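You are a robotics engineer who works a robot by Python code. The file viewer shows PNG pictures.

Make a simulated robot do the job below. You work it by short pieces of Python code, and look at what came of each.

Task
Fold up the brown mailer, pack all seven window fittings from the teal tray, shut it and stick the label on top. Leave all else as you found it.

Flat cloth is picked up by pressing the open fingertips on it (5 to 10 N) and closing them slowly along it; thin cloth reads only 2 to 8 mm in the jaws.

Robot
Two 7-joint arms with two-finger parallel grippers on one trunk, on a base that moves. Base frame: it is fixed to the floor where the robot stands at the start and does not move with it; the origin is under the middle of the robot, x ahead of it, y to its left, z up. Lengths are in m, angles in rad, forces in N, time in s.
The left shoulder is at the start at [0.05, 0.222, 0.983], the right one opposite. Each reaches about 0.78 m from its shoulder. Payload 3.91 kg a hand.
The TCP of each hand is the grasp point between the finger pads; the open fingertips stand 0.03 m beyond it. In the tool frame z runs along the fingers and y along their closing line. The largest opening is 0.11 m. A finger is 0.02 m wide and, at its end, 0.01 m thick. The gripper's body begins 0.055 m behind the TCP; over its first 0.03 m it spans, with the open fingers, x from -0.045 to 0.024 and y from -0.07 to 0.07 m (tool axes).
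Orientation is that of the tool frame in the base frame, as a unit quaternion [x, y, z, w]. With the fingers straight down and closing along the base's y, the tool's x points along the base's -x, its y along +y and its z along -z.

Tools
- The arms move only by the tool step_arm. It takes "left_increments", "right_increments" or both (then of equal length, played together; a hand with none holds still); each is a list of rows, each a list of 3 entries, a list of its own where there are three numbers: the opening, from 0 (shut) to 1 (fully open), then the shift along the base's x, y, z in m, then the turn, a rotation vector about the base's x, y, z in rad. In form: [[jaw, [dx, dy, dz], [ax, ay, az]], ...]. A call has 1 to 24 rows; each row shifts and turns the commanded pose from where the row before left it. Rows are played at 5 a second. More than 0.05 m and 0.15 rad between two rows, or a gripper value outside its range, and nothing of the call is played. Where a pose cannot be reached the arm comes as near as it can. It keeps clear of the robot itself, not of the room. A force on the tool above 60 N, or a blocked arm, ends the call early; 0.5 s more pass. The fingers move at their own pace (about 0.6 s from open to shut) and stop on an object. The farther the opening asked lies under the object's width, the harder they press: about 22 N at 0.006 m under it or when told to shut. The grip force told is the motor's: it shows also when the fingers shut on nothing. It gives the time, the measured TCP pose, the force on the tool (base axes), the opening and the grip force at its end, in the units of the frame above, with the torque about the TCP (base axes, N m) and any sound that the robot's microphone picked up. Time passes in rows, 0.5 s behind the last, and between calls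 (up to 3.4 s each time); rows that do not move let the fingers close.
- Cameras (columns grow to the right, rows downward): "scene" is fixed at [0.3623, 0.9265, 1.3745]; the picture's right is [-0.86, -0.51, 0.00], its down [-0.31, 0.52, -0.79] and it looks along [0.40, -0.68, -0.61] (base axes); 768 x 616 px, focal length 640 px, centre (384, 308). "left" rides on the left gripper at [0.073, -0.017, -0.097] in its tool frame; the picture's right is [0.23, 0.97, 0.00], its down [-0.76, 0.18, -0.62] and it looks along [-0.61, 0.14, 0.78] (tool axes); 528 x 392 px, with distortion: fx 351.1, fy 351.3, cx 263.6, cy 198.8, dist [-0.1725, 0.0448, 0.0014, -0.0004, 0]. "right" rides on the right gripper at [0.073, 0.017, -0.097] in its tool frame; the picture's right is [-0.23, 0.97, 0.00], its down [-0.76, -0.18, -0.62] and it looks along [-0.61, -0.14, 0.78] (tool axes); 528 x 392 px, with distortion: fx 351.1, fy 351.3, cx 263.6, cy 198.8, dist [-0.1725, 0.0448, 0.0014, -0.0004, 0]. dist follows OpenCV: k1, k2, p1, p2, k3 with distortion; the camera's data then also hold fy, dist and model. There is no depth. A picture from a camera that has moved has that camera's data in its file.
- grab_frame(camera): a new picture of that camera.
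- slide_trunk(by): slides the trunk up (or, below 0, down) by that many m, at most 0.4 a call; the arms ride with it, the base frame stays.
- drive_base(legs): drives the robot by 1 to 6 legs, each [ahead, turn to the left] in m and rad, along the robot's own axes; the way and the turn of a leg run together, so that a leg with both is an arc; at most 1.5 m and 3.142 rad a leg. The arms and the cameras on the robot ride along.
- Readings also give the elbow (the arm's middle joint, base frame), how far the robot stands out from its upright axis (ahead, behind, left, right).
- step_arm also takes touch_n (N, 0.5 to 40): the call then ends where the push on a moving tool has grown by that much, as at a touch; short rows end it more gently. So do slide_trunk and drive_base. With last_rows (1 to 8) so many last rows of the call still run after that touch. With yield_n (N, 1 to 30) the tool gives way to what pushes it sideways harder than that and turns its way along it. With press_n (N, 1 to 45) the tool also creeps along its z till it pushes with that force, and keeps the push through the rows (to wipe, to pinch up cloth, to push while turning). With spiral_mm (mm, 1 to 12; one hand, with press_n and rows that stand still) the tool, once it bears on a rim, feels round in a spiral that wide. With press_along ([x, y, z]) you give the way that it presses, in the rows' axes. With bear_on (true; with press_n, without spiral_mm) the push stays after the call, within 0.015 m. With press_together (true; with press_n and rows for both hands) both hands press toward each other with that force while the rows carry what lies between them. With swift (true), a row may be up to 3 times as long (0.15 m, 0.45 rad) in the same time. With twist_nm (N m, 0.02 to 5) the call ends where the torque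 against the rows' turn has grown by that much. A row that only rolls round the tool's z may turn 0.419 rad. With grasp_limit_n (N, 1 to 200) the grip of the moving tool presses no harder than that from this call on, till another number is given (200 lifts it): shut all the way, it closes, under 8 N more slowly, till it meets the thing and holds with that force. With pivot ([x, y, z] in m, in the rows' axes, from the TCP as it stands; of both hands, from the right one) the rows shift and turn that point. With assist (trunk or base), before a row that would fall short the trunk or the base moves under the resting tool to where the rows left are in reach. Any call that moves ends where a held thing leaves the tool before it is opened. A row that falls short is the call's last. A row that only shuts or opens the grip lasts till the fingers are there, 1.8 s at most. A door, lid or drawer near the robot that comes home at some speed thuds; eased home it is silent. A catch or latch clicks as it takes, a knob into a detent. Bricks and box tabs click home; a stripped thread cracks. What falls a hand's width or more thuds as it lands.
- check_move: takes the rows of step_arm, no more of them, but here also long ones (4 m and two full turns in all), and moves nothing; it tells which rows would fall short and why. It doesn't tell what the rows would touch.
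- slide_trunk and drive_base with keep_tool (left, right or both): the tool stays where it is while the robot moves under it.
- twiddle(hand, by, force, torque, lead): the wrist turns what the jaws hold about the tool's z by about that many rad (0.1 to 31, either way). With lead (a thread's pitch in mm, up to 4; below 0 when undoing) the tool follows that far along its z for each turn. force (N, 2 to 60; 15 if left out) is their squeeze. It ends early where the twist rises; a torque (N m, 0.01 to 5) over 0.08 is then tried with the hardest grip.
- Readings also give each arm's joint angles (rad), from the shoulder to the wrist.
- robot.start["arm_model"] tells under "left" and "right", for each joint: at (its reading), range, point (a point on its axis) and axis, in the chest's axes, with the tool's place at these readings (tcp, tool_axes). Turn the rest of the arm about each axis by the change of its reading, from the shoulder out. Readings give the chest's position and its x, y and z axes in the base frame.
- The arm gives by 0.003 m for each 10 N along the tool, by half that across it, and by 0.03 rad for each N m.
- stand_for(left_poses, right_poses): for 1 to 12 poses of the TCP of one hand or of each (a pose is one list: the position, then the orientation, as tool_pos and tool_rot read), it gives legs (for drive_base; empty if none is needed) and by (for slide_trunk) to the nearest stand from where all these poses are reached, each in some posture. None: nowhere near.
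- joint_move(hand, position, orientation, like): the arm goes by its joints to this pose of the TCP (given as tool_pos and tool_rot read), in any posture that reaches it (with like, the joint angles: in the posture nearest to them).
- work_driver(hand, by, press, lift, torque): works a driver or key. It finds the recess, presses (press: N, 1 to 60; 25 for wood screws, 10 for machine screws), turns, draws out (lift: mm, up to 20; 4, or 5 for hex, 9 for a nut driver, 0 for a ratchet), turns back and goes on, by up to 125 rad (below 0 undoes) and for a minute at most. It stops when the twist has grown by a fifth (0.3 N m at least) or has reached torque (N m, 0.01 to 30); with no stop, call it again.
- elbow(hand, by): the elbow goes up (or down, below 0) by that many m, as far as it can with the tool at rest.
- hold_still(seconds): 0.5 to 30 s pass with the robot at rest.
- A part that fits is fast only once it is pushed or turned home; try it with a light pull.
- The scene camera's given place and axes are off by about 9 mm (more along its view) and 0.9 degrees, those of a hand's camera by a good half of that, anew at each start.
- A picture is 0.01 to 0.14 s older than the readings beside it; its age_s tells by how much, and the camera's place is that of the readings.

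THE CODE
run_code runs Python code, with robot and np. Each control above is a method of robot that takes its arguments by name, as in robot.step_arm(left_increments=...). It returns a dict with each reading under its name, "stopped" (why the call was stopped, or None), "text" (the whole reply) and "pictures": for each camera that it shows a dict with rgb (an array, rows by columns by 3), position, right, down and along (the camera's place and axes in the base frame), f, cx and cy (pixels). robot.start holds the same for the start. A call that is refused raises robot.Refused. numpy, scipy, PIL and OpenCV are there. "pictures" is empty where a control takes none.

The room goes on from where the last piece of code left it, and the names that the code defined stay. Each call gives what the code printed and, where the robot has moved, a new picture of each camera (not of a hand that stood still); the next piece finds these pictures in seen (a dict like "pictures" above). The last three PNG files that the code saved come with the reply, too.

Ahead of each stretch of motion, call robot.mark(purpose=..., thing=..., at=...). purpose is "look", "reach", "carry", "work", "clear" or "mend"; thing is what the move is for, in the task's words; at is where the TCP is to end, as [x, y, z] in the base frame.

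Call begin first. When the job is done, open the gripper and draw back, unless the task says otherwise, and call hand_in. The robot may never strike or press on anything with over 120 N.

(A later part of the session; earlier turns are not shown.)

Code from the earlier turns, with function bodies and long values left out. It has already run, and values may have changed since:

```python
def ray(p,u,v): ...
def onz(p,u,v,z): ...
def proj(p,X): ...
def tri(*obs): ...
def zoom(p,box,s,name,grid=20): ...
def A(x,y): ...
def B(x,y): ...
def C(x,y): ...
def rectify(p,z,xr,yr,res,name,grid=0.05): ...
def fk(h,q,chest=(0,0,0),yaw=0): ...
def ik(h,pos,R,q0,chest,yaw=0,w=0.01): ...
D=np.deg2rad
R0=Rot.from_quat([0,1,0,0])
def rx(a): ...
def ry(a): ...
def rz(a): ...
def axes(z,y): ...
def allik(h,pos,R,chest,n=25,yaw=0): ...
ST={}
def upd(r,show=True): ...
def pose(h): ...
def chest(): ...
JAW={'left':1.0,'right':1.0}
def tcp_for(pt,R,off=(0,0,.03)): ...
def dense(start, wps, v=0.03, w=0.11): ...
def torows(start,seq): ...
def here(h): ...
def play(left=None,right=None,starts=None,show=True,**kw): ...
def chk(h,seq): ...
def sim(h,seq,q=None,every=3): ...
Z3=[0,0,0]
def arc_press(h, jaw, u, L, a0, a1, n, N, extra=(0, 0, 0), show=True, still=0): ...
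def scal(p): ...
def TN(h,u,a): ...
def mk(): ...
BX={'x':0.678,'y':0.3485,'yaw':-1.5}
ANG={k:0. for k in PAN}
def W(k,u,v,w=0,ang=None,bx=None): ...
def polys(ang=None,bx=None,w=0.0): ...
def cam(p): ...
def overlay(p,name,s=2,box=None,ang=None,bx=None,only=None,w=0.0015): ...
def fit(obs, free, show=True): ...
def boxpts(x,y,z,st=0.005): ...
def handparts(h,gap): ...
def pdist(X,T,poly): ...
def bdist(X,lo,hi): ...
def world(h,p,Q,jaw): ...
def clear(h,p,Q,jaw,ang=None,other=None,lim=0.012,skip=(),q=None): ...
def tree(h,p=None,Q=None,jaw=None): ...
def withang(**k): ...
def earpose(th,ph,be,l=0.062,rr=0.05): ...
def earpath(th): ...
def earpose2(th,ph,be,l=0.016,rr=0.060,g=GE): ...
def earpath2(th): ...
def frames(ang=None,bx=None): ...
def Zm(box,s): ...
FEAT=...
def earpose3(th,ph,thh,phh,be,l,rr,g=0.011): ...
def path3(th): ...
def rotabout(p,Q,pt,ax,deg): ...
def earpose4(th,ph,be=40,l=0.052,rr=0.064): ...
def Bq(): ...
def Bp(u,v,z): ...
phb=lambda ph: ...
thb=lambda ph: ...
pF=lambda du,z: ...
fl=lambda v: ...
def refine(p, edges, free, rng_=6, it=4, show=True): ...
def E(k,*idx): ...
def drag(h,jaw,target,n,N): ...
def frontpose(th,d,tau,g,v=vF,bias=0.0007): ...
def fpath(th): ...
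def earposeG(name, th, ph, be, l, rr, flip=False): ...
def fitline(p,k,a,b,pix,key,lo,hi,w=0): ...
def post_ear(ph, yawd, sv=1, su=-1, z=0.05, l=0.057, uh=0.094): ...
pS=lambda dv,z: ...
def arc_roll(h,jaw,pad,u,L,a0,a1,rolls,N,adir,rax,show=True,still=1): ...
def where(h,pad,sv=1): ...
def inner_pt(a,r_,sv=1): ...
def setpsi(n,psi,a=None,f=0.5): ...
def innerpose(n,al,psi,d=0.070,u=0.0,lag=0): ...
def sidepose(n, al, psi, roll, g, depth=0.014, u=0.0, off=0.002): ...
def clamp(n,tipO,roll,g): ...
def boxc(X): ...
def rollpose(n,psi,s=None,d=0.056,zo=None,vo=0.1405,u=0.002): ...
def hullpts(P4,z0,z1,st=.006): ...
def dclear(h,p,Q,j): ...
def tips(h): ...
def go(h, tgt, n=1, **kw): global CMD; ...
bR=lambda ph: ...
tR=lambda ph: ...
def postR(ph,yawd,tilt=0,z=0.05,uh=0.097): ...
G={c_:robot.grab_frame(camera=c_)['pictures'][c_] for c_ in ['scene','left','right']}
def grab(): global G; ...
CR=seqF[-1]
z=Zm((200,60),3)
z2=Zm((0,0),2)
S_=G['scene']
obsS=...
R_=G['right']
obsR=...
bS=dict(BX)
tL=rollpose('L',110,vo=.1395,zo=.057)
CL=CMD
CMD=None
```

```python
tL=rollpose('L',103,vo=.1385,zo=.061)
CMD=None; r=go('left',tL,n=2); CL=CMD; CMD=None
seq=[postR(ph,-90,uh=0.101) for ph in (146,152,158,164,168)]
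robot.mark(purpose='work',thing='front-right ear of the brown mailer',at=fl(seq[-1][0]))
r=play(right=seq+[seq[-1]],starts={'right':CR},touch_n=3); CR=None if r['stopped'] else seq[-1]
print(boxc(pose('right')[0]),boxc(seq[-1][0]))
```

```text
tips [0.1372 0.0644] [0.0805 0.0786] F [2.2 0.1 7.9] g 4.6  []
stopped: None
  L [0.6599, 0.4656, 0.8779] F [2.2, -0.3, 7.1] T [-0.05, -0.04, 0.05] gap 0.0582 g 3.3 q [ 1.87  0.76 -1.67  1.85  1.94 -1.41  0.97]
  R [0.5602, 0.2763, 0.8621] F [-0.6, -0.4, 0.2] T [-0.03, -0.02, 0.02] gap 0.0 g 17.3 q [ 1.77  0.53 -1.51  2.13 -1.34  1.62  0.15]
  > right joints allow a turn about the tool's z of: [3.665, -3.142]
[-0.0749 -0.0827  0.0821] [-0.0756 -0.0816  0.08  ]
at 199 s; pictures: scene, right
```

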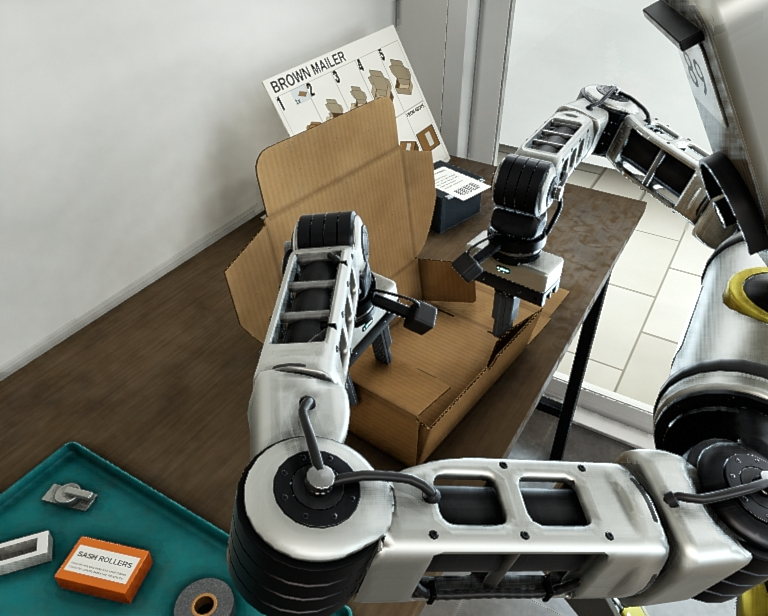

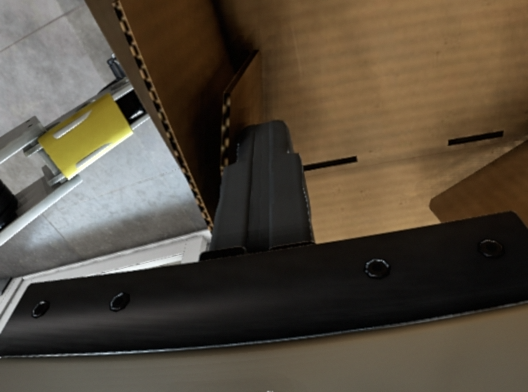

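```python
ANG.update(back=80.5,front=82,earFR=165)
def postB(ph,tilt=-28,yawd=-90,z=0.048,uh=0.099,l=0.057):
    el=np.array([-np.sin(D(ph)),-np.cos(D(ph))]);n=np.array([-np.cos(D(ph)),np.sin(D(ph))])
    s=0.01*(abs(n[0])*np.cos(D(tilt))+abs(n[1]))+0.002
    c_=np.array([uh,-.1345])+l*el-s*n
    Q=Bq()*ry(tilt)*rz(yawd)*R0
    return tcp_for(Bp(c_[0],c_[1],z),Q),Q,0.0
pa,Qa,_=postB(42)
p,Q=CR[0],CR[1]
Qm=Bq()*ry(-14)*rz(-90)*R0
seq=dense(CR,[(p+Bq().apply([0.008,-0.004,0.042]),Q,0.0,2),(tcp_for(Bp(0.0,-0.15,0.105),Qm),Qm,0.0),(pa+Bq().apply([-0.022,-0.003,0.045]),Qa,0.0),(pa,Qa,0.0,2)],v=0.035,w=0.14)
phs=np.linspace(42,170,11)[1:]
seqB=[postB(ph) for ph in phs]
oth=tree('left')
for i,s_ in enumerate(seq): print(i,boxc(s_[0]+s_[1].apply([0,0,.03])).round(3),clear('right',*s_,ang=withang(earFR=165 if i<2 else 90),other=oth))
for ph,s_ in zip(phs,seqB): print(round(ph),clear('right',*s_,ang=withang(earBR=max(ph,58),earFR=90),other=oth,skip=('earBR',)))
sim('right',seq+seqB,every=4); chk('right',seq+seqB)
```

```text
0 [-0.072 -0.084  0.071] ['f+/earFR 9', 'f-/earFR -0']
1 [-0.068 -0.086  0.092] []
2 [-0.045 -0.107  0.096] []
3 [-0.023 -0.129  0.1  ] []
4 [ 0.    -0.15   0.105] []
5 [ 0.025 -0.17   0.099] []
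6 [ 0.05  -0.19   0.093] []
7 [ 0.061 -0.189  0.07 ] ['f+/earBR 12', 'f-/earBR 7']
8 [ 0.072 -0.187  0.048] ['f+/earBR 9', 'f-/earBR 2']
55 []
68 []
80 []
93 []
106 []
119 []
132 []
144 []
157 []
170 ['f+/back 11']
0 [0.563 0.275 0.881] [ 1.8   0.53 -1.48  2.1  -1.29  1.65  0.13] 0.0 0.0 elb [ 0.55 -0.01  1.04]
4 [0.62  0.202 0.914] [ 1.87  0.76 -1.46  2.13 -1.46  1.7  -0.09] 0.0 0.0 elb [ 0.51 -0.07  1.05]
8 [0.681 0.158 0.854] [ 1.73  0.91 -1.6   2.17 -1.91  1.5  -0.19] 0.0 0.0 elb [ 0.49 -0.1   1.01]
12 [0.655 0.204 0.854] [ 1.74  0.77 -1.59  2.23 -1.9   1.57 -0.  ] 0.0 0.0 elb [ 0.51 -0.07  1.02]
16 [0.672 0.249 0.854] [ 1.73  0.59 -1.59  2.1  -1.91  1.58  0.05] 0.0 0.0 elb [ 0.54 -0.03  1.02]
18 [0.697 0.263 0.854] [ 1.73  0.53 -1.6   1.98 -1.92  1.56 -0.01] 0.0 0.0 elb [ 0.55 -0.01  1.02]
right 19 every row is in reach
at 199 s; pictures: scene
```

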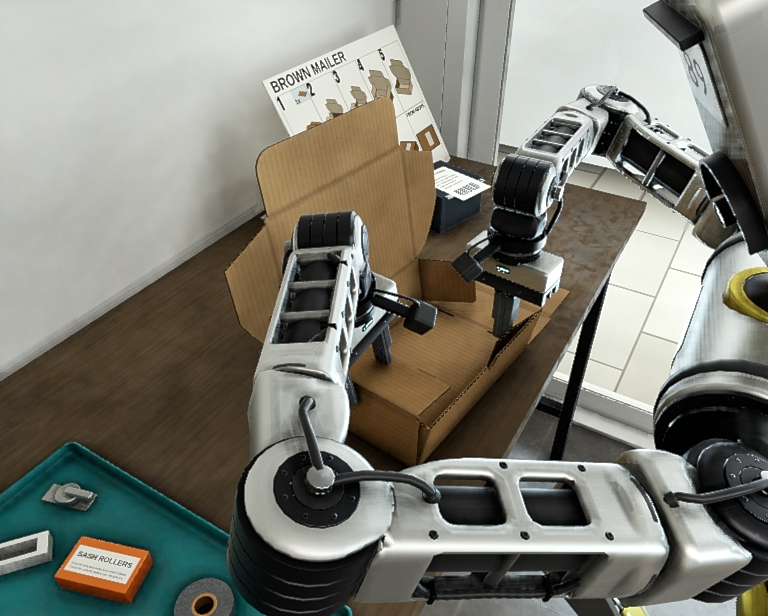

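```python
pa,Qa,_=postB(42); pa=pa+Bq().apply([0,-.007,0])
seq=dense(CR,[(p+Bq().apply([0.008,-0.004,0.042]),Q,0.0,2),(tcp_for(Bp(0.0,-0.155,0.103),Qm),Qm,0.0),(pa+Bq().apply([-0.02,-0.003,0.045]),Qa,0.0),(pa,Qa,0.0,2)],v=0.035,w=0.14)
robot.mark(purpose='reach',thing='back-right ear of the brown mailer',at=fl(pa))
r=play(right=seq,starts={'right':CR}); CR=seq[-1]
grab(); ANG.update(earFR=90)
overlay(G['scene'],'o.png',s=4,box=(360,200,620,440))
overlay(G['right'],'o2.png',s=2)
```

```text
stopped: None
  L [0.6591, 0.4667, 0.8757] F [-0.4, 1.3, 2.8] T [-0.01, 0.04, -0.02] gap 0.0578 g 1.5 q [ 1.87  0.76 -1.68  1.85  1.93 -1.41  0.98]
  R [0.6817, 0.1518, 0.8561] F [0.6, 0.0, -0.1] T [-0.01, 0.0, 0.0] gap 0.0 g 17.3 q [ 1.72  0.94 -1.58  2.18 -1.92  1.5  -0.21]
  > right joints allow a turn about the tool's z of: [3.316, -2.793]
at 201 s; pictures: scene, right, o.png, o2.png
```

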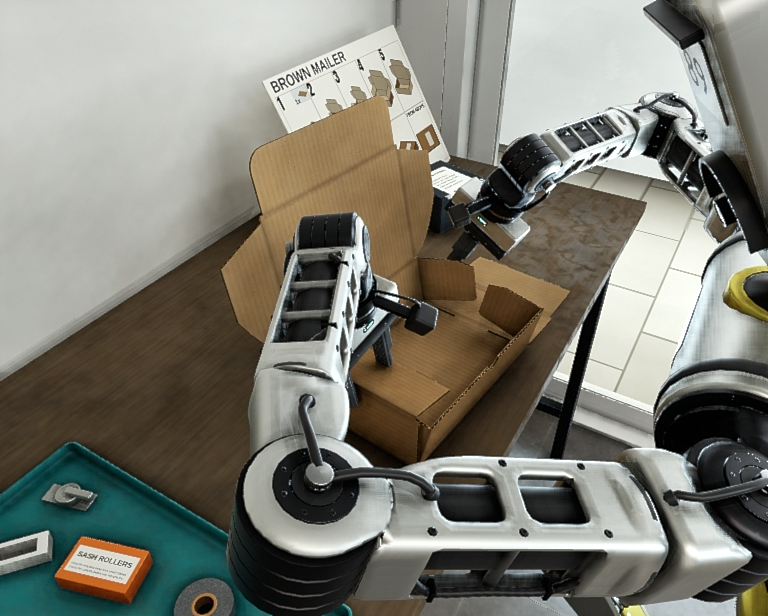

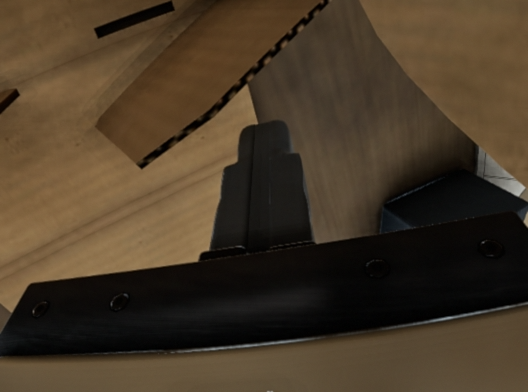

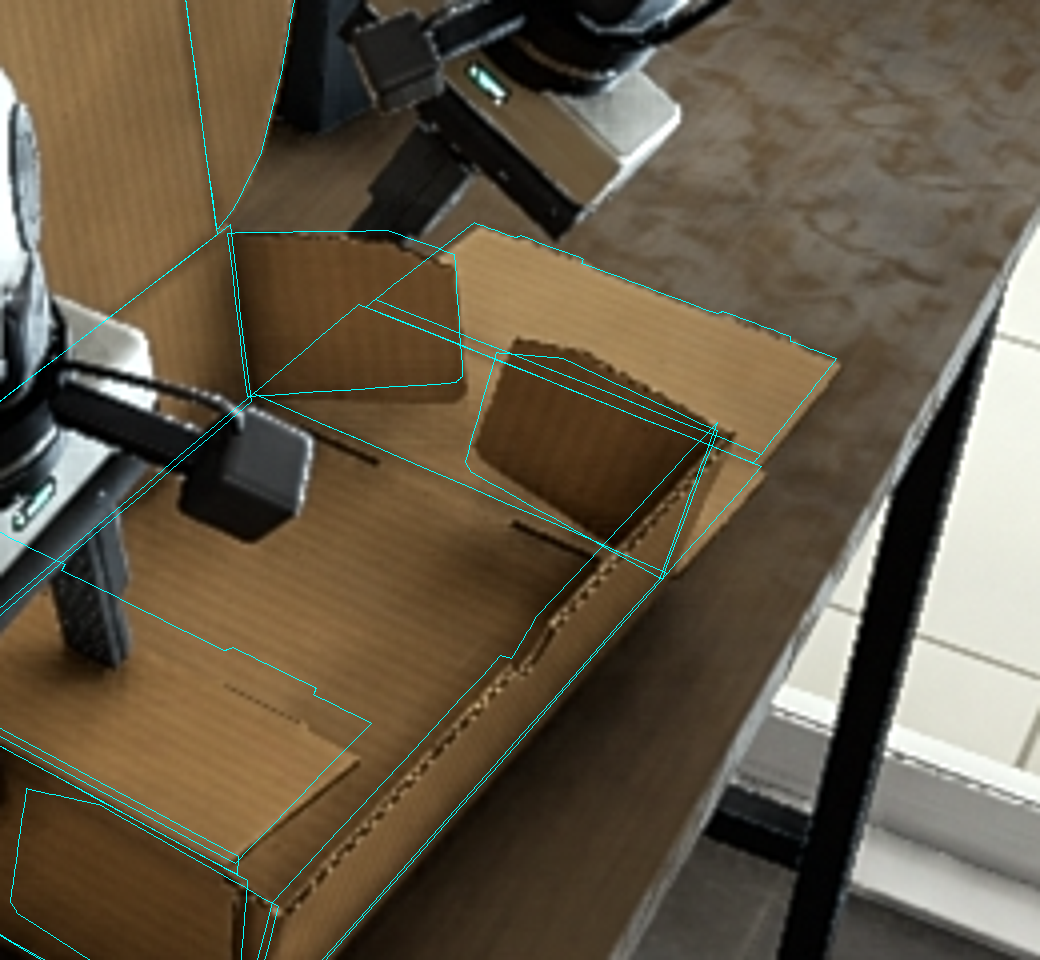

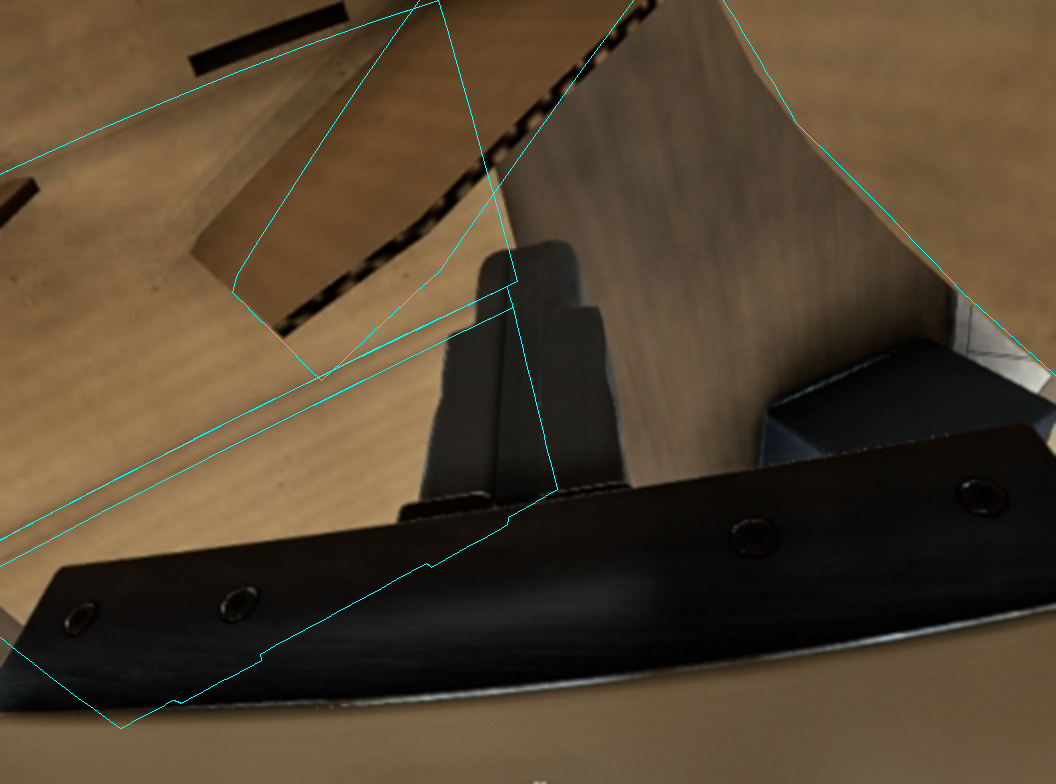

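```python
BX['y']=0.351
phs=np.linspace(55,172,10)
seqB=[postB(ph,uh=0.0995) for ph in phs]
tL=rollpose('L',110,vo=.1385,zo=.058)
sL=dense(CL,[(*tL,4)])
robot.mark(purpose='work',thing='back-right ear of the brown mailer',at=fl(seqB[-1][0]))
r=play(left=sL,right=seqB,starts={'left':CL,'right':CR}); CL=tL; CR=seqB[-1]
print(tips('left'))
grab(); zoom(G['scene'],(300,220,600,480),4,'z.png',grid=0)
```

```text
stopped: None
  L [0.659, 0.4664, 0.8731] F [0.3, 0.9, 3.9] T [0.04, 0.01, 0.02] gap 0.0566 g 2.7 q [ 1.88  0.73 -1.69  1.85  1.91 -1.44  1.  ]
  R [0.6997, 0.2639, 0.8547] F [-0.9, -0.1, 0.1] T [0.01, 0.0, -0.03] gap 0.0 g 17.2 q [ 1.71  0.52 -1.58  1.97 -1.92  1.57 -0.02]
  > left joints allow a turn about the tool's z of: [4.014, -2.094]
  > right joints allow a turn about the tool's z of: [3.142, -2.967]
(array([0.1387, 0.0585]), array([0.0831, 0.0687]))
at 204 s; pictures: scene, right, z.png
```

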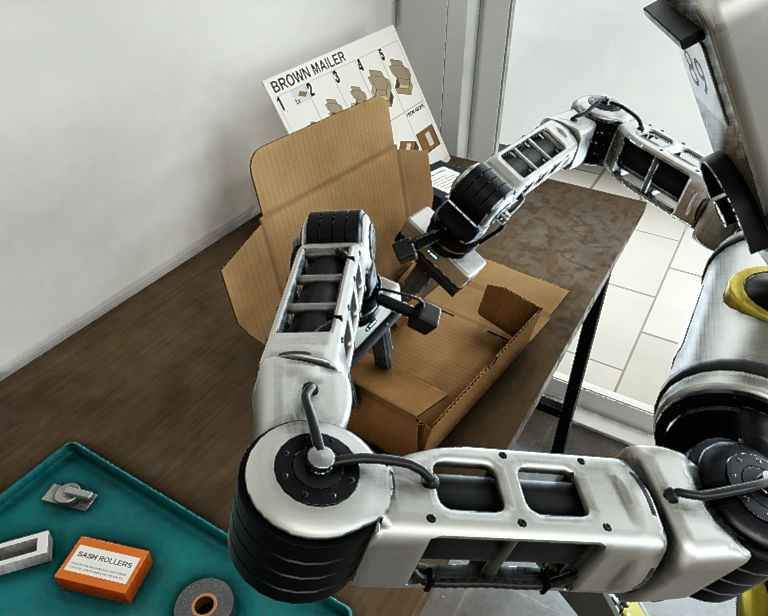

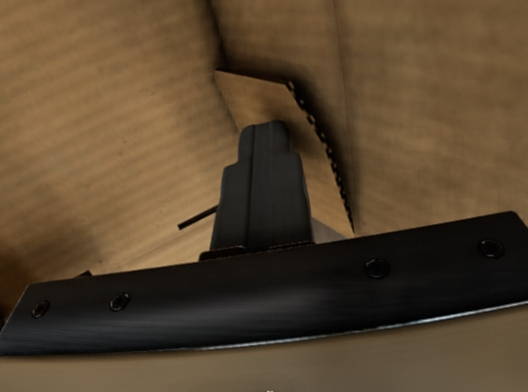

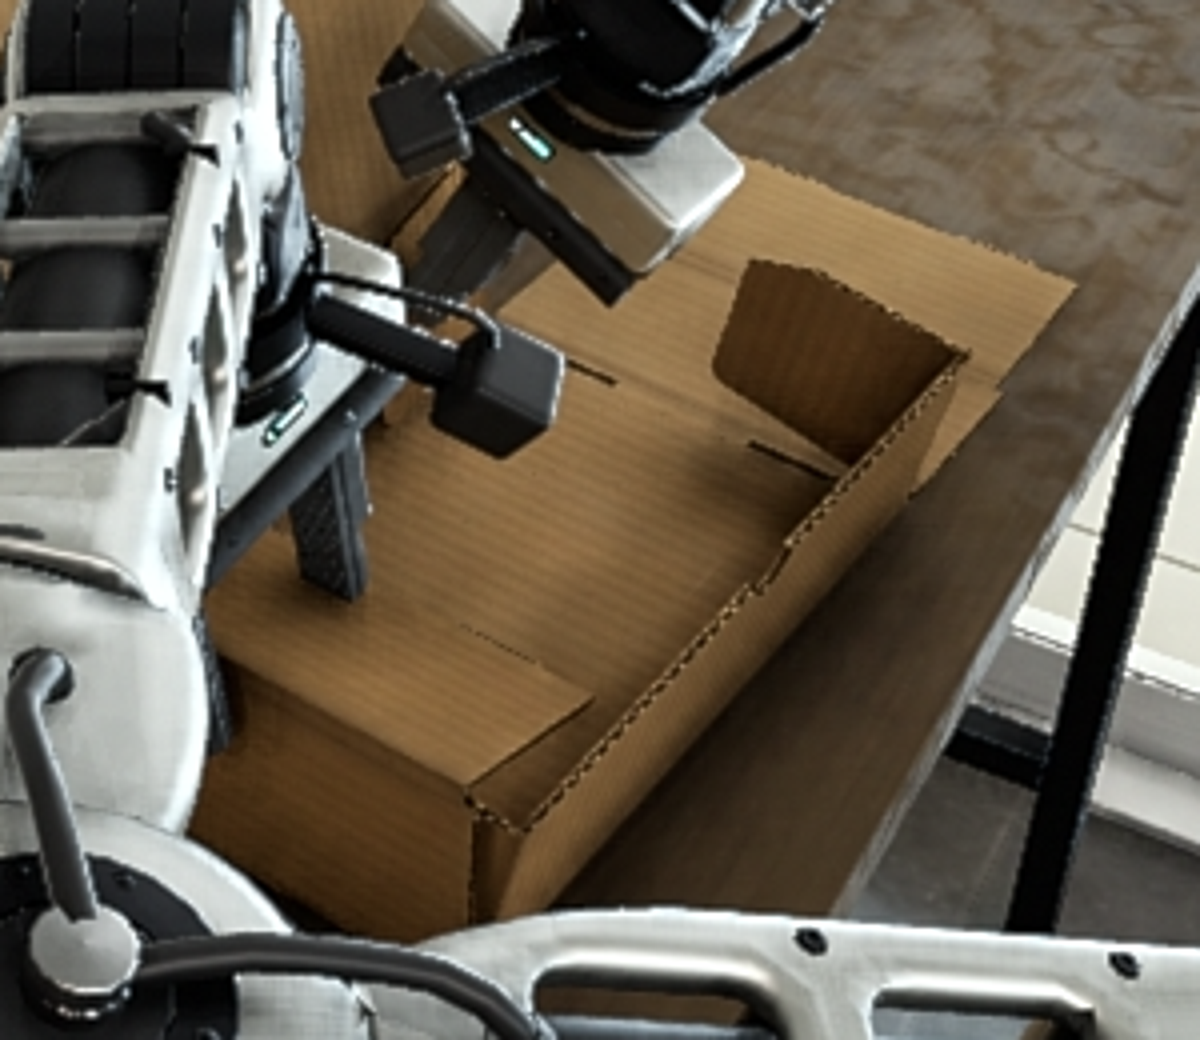

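```python
p,Q=CR[0],CR[1]
QV=Bq()*rz(-90)*R0
def earstop(z,g,u=0.0,v=-0.139): return tcp_for(Bp(u,v,z),QV),QV,g/.11
seq=dense(CR,[(p-0.046*Q.apply([0,0,1.]),Q,0.0,2),(*earstop(0.094,0.084),5)],v=0.035,w=0.14)
oth=tree('left')
for i,s_ in enumerate(seq): print(i,clear('right',*s_,ang=withang(earBR=168 if i<2 else 87,earFR=87,front=79,back=79.5),other=oth))
chk('right',seq)
robot.mark(purpose='reach',thing='top edges of both right ears of the brown mailer',at=fl(seq[-1][0]))
r=play(right=seq,starts={'right':CR}); CR=seq[-1]
grab(); ANG.update(earBR=87,earFR=87,front=79,back=79.5,innerL=106)
overlay(G['scene'],'o.png',s=4,box=(330,200,620,480))
overlay(G['right'],'o2.png',s=2)
```

```text
0 ['f+/earBR 9']
1 []
2 []
3 []
4 []
5 ['f-/earFR 8']
6 ['f+/earBR 10', 'f-/earFR 11']
right 7 every row is in reach
stopped: None
  L [0.6594, 0.4657, 0.8725] F [0.1, 0.2, 2.8] T [-0.03, 0.01, 0.02] gap 0.056 g 1.1 q [ 1.88  0.72 -1.69  1.85  1.91 -1.44  1.  ]
  R [0.628, 0.2125, 0.9072] F [0.8, -0.3, 0.4] T [-0.01, 0.02, 0.0] gap 0.0842 g 0.0 q [ 1.75  0.69 -1.39  1.93 -1.34  1.78 -0.18]
  > right joints allow a turn about the tool's z of: [3.316, -2.793]
at 206 s; pictures: scene, right, o.png, o2.png
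```

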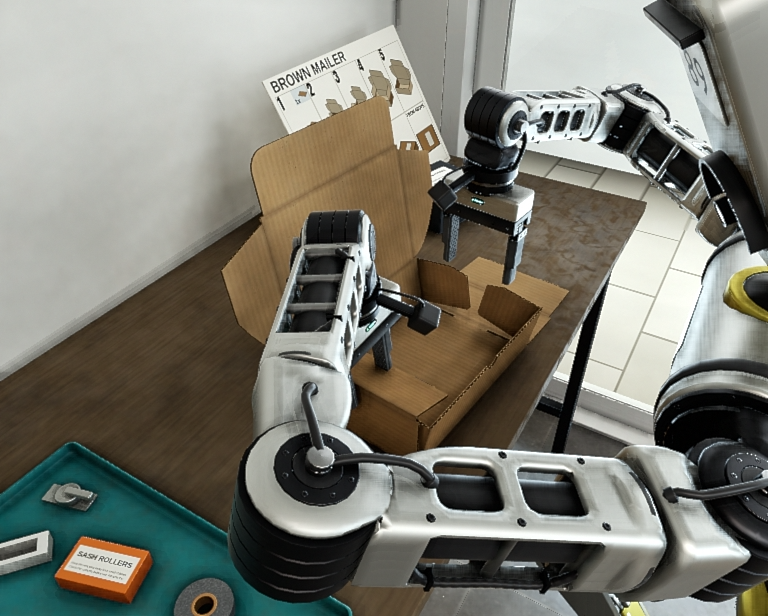

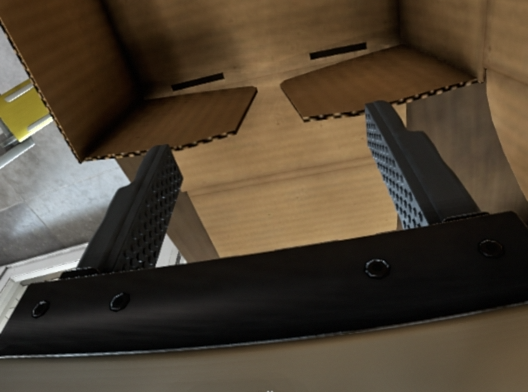

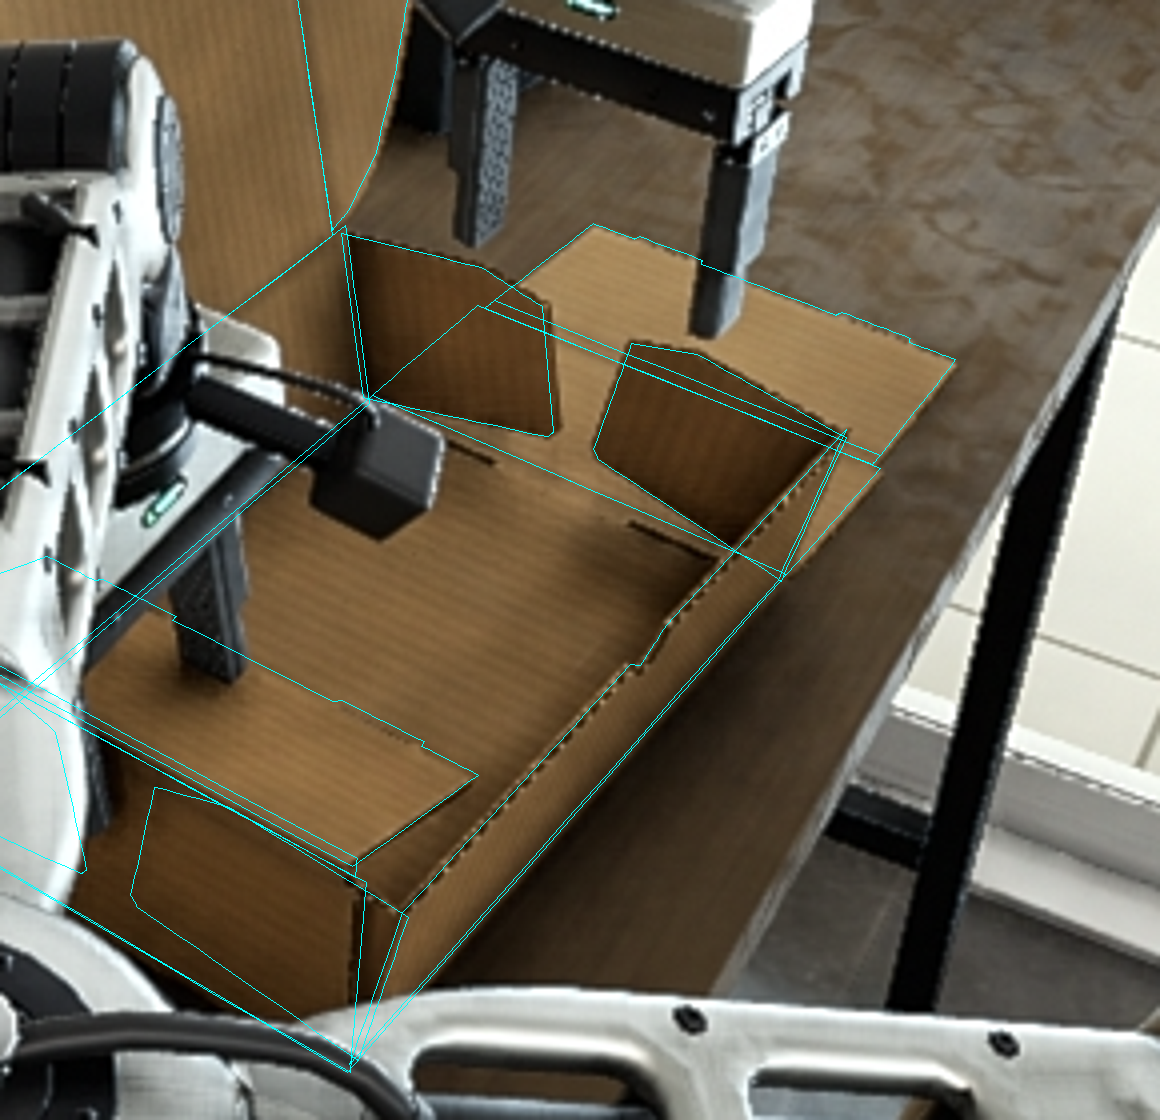

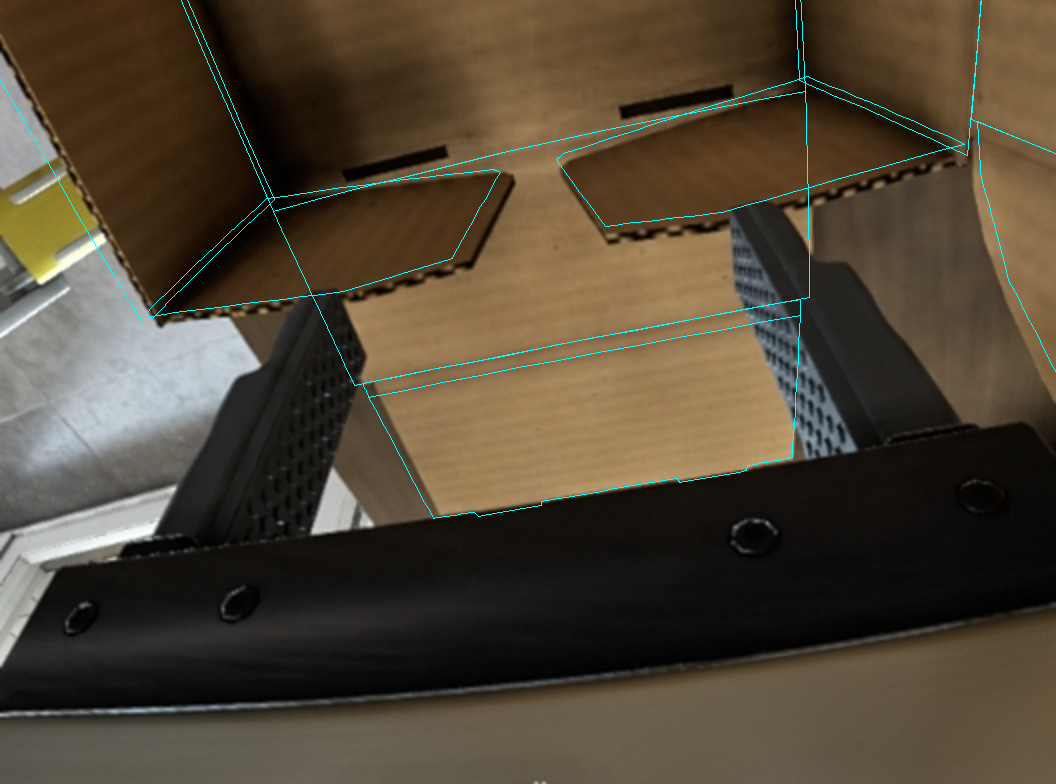

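```python
seq=dense(CR,[(*earstop(0.079,0.084,v=-0.141),3),(*earstop(0.0735,0.074,v=-0.141),3),(*earstop(0.0695,0.064,v=-0.141),3)])
robot.mark(purpose='work',thing='front and back walls of the brown mailer (held upright by the right ears)',at=fl(seq[-1][0]))
r=play(right=seq+[seq[-1]]*2,starts={'right':CR},touch_n=10); CR=None if r['stopped'] else seq[-1]
print(boxc(pose('right')[0]))
grab(); ANG.update(front=88,back=88,earBR=86,earFR=86)
overlay(G['scene'],'o.png',s=3,box=(200,60,620,480))
overlay(G['right'],'o2.png',s=2)
```

```text
stopped: stopped in row 8 (right hand): the force on the tool changed by as much as was asked; the commanded pose now lies on the row's line, as far along as the tool got
  L [0.6592, 0.4663, 0.8706] F [-0.1, 0.0, 0.8] T [0.0, -0.01, 0.02] gap 0.0557 g 0.2 q [ 1.88  0.73 -1.69  1.85  1.91 -1.44  1.  ]
  R [0.6284, 0.2103, 0.8901] F [-0.6, -0.3, 0.1] T [-0.01, 0.0, 0.01] gap 0.0678 g 0.1 q [ 1.75  0.7  -1.44  1.95 -1.35  1.75 -0.19]
  > right joints allow a turn about the tool's z of: [3.316, -2.793]
  > stopped in row 8 (right hand): the force on the tool changed by as much as was asked; the commanded pose now lies on the row's line, as far along as the tool got
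[ 0.0004 -0.1416  0.1101]
at 208 s; pictures: scene, right, o.png, o2.png
```

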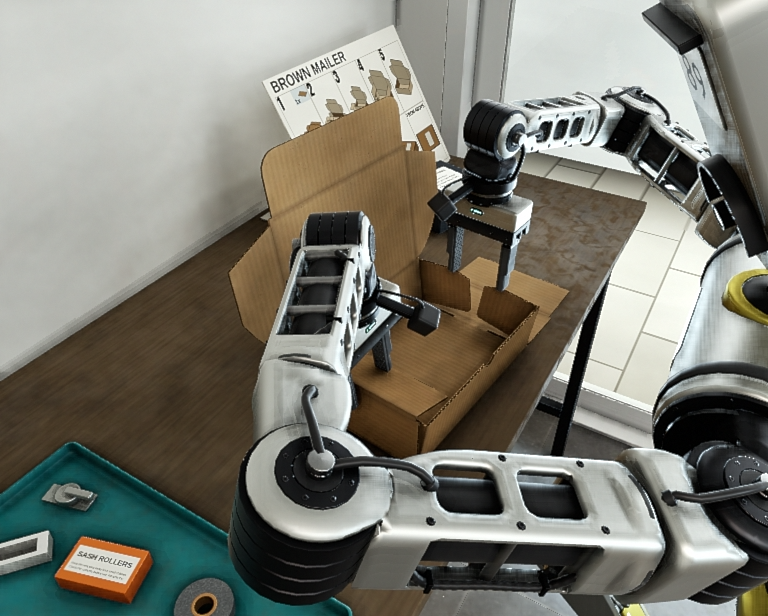

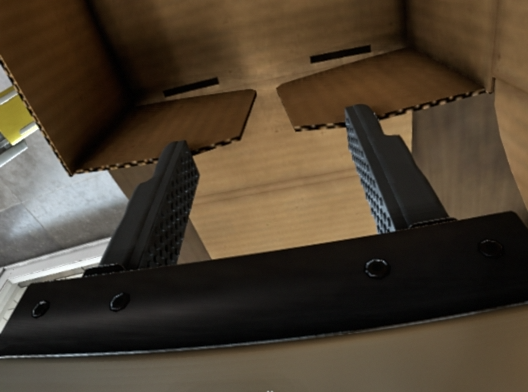

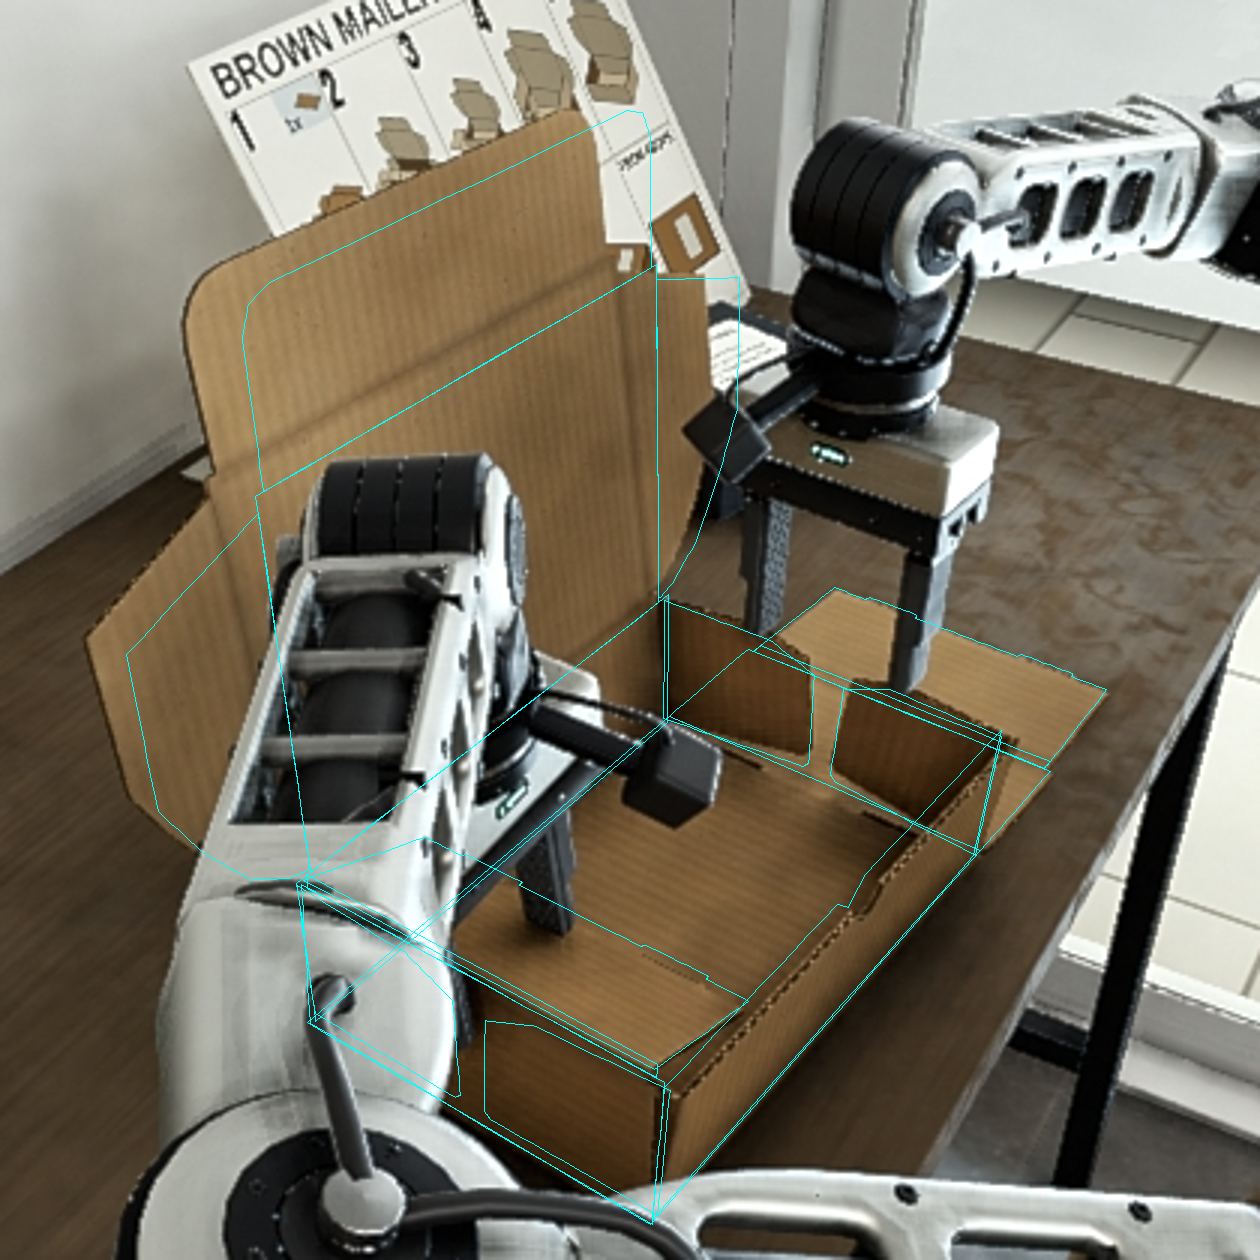

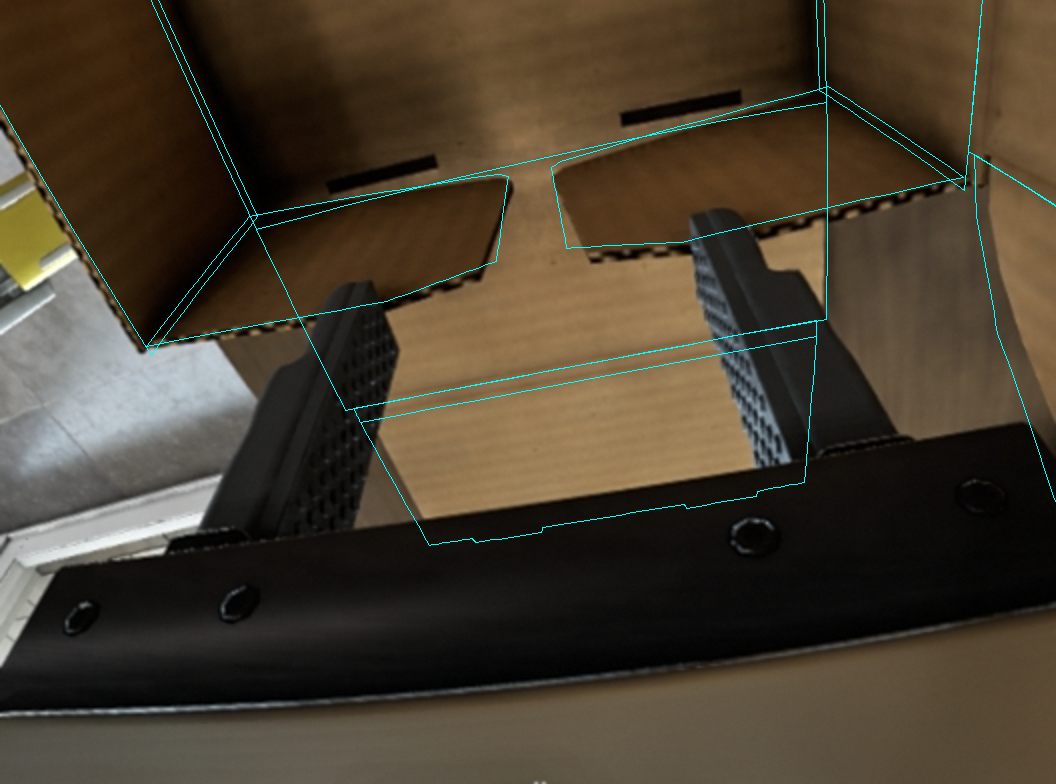

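```python
g0=0.0678
rows=[[g0/.11,[0,0,-0.0015],Z3]]+[[(g0-0.0035*i)/.11,[0,0,-0.0010],Z3] for i in range(1,5)]+[[(g0-0.014)/.11,Z3,Z3]]*2
r=upd(robot.step_arm(right_increments=rows)); JAW['right']=rows[-1][0]
print(boxc(pose('right')[0]))
grab()
refine(G['scene'],E('tuck',2,3,4,6)+E('dustL',4,5),['back'],rng_=14,it=5)
overlay(G['scene'],'o.png',s=3,box=(200,60,620,480))
overlay(G['right'],'o2.png',s=2)
```

```text
stopped: None
  L [0.6592, 0.4663, 0.8707] F [0.5, 1.1, 0.8] T [-0.06, 0.0, -0.02] gap 0.0557 g 0.9 q [ 1.88  0.73 -1.69  1.85  1.91 -1.44  1.  ]
  R [0.6275, 0.2094, 0.8876] F [0.3, -1.3, 7.1] T [0.01, 0.01, -0.01] gap 0.0535 g 0.0 q [ 1.74  0.7  -1.44  1.95 -1.36  1.75 -0.19]
  > right joints allow a turn about the tool's z of: [3.665, -2.793]
[-0.0004 -0.1426  0.1076]
{'back': 85.946} 38 med 0.49
at 209 s; pictures: scene, right, o.png, o2.png
```

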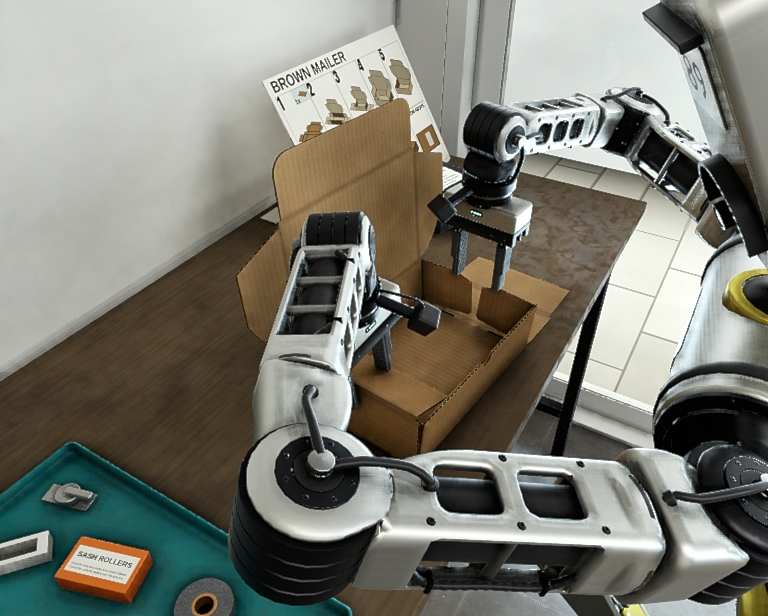

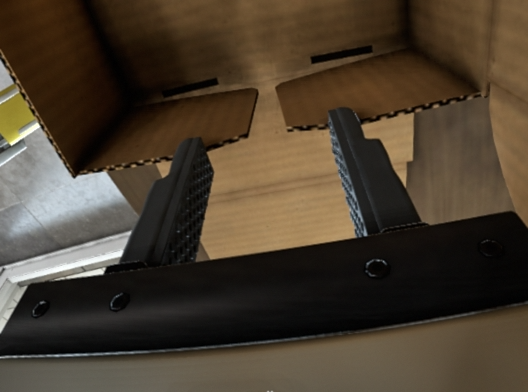

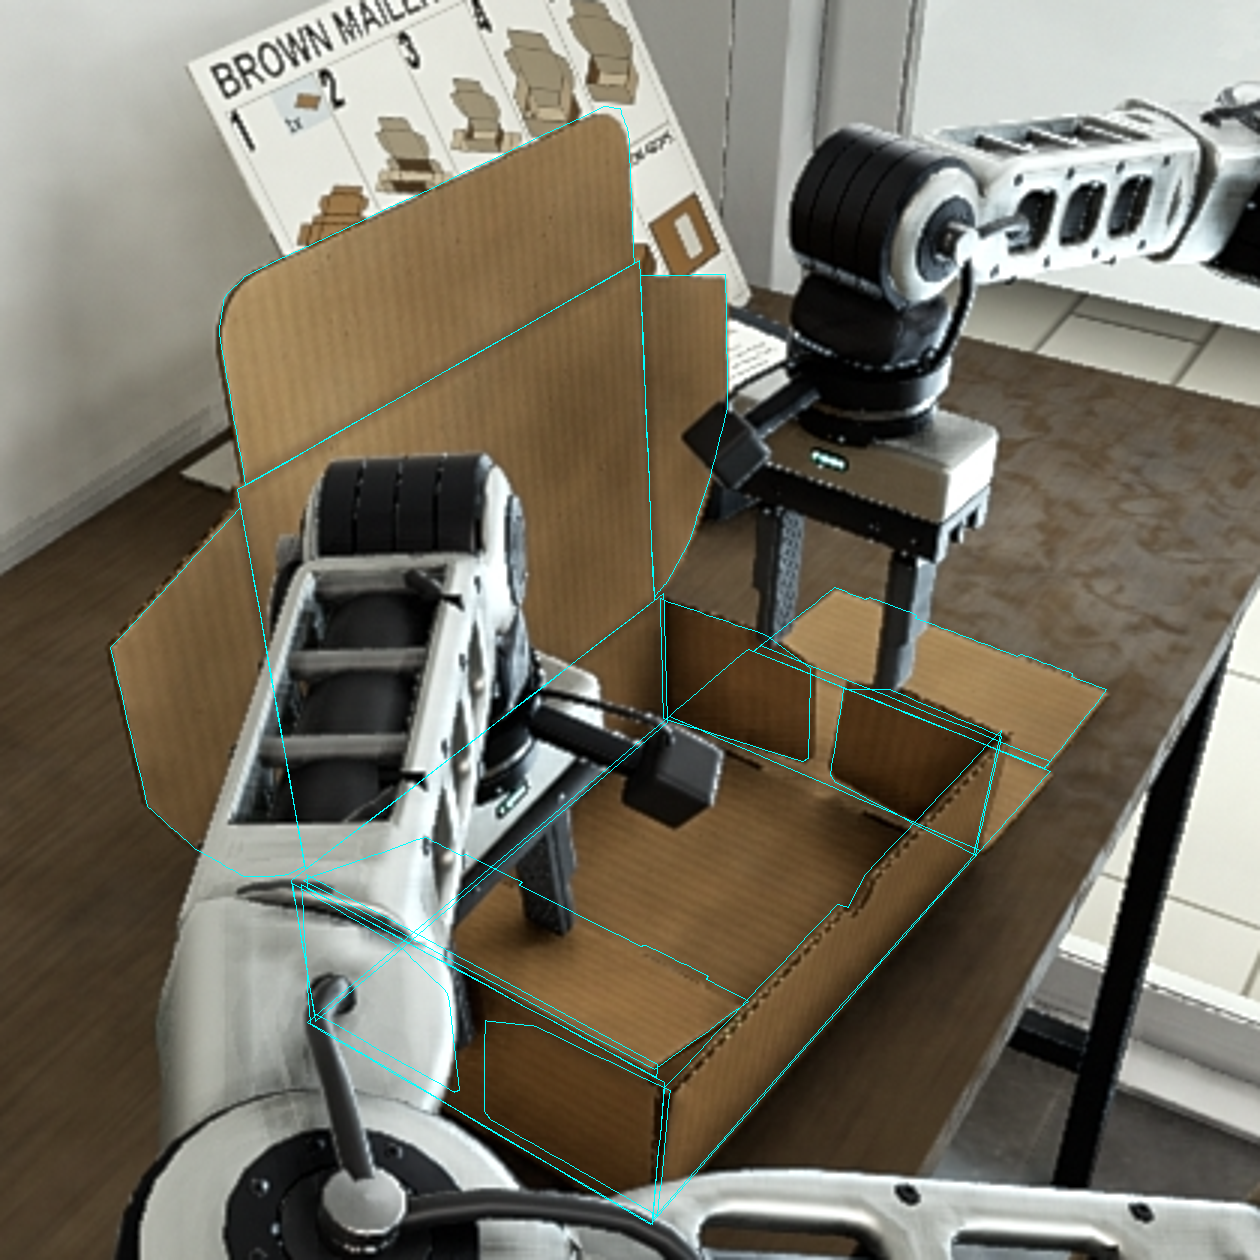

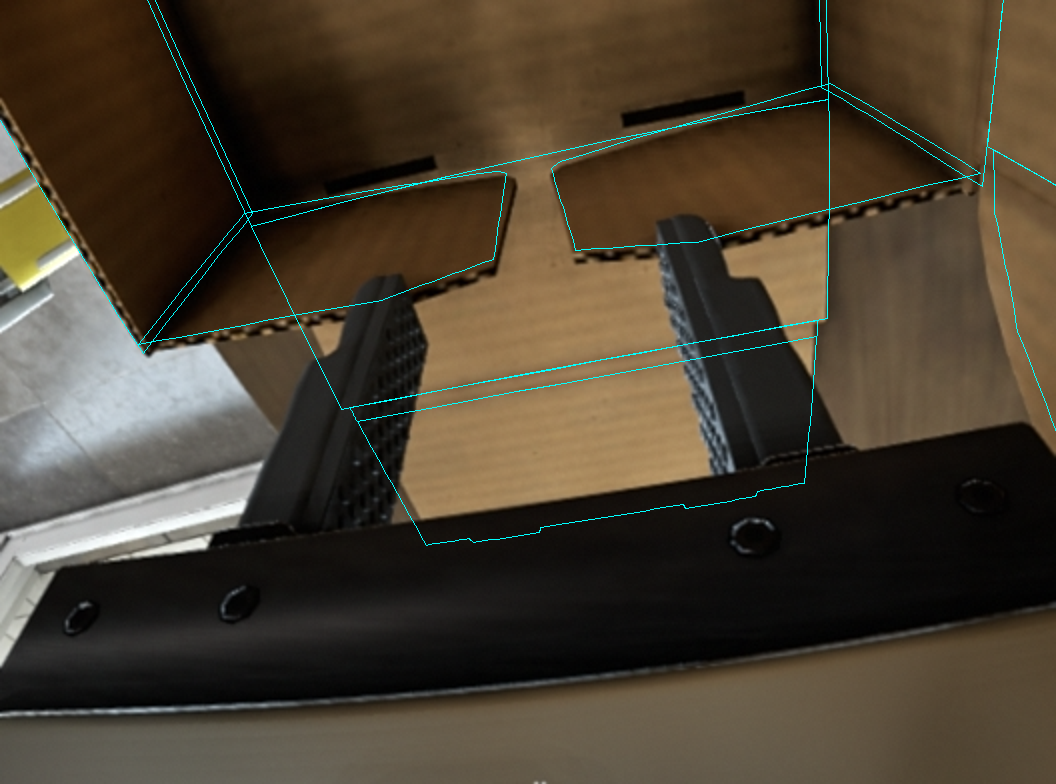

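```python
ANG.update(front=87)
print(tips('left'))
ps=np.linspace(110,160,9)[1:]
seq=[rollpose('L',p_,vo=.1400,zo=np.interp(p_,[110,125,150,180],[.058,.047,.034,.027])) for p_ in ps]
oth=tree('right')
for p_,s_ in zip(ps,seq): print(round(p_),round(s_[2]*.11,4),clear('left',*s_,ang=withang(innerL=p_),other=oth,skip=('innerL','sideL','earFL','earBL','spineL')))
robot.mark(purpose='work',thing='left inner wall of the brown mailer',at=fl(seq[-1][0]))
CMD=CL
r=go('left',seq,touch_n=14); CL=CMD; CMD=None
print(ST['left_wrist_torque'],ST['right_ft_force'])
grab()
```

```text
(array([0.1383, 0.0562]), array([0.0835, 0.0662]))
116 0.0546 []
122 0.0519 []
129 0.0486 []
135 0.0447 []
141 0.0409 []
148 0.0367 []
154 0.032 []
160 0.0271 []
tips [0.1383 0.0336] [0.111 0.034] F [-0.5 -3.5  6.1] g 1.9  []
[-0.21, 0.03, -0.02] [0.1, -0.6, 5.9]
at 211 s; pictures: scene, left
```

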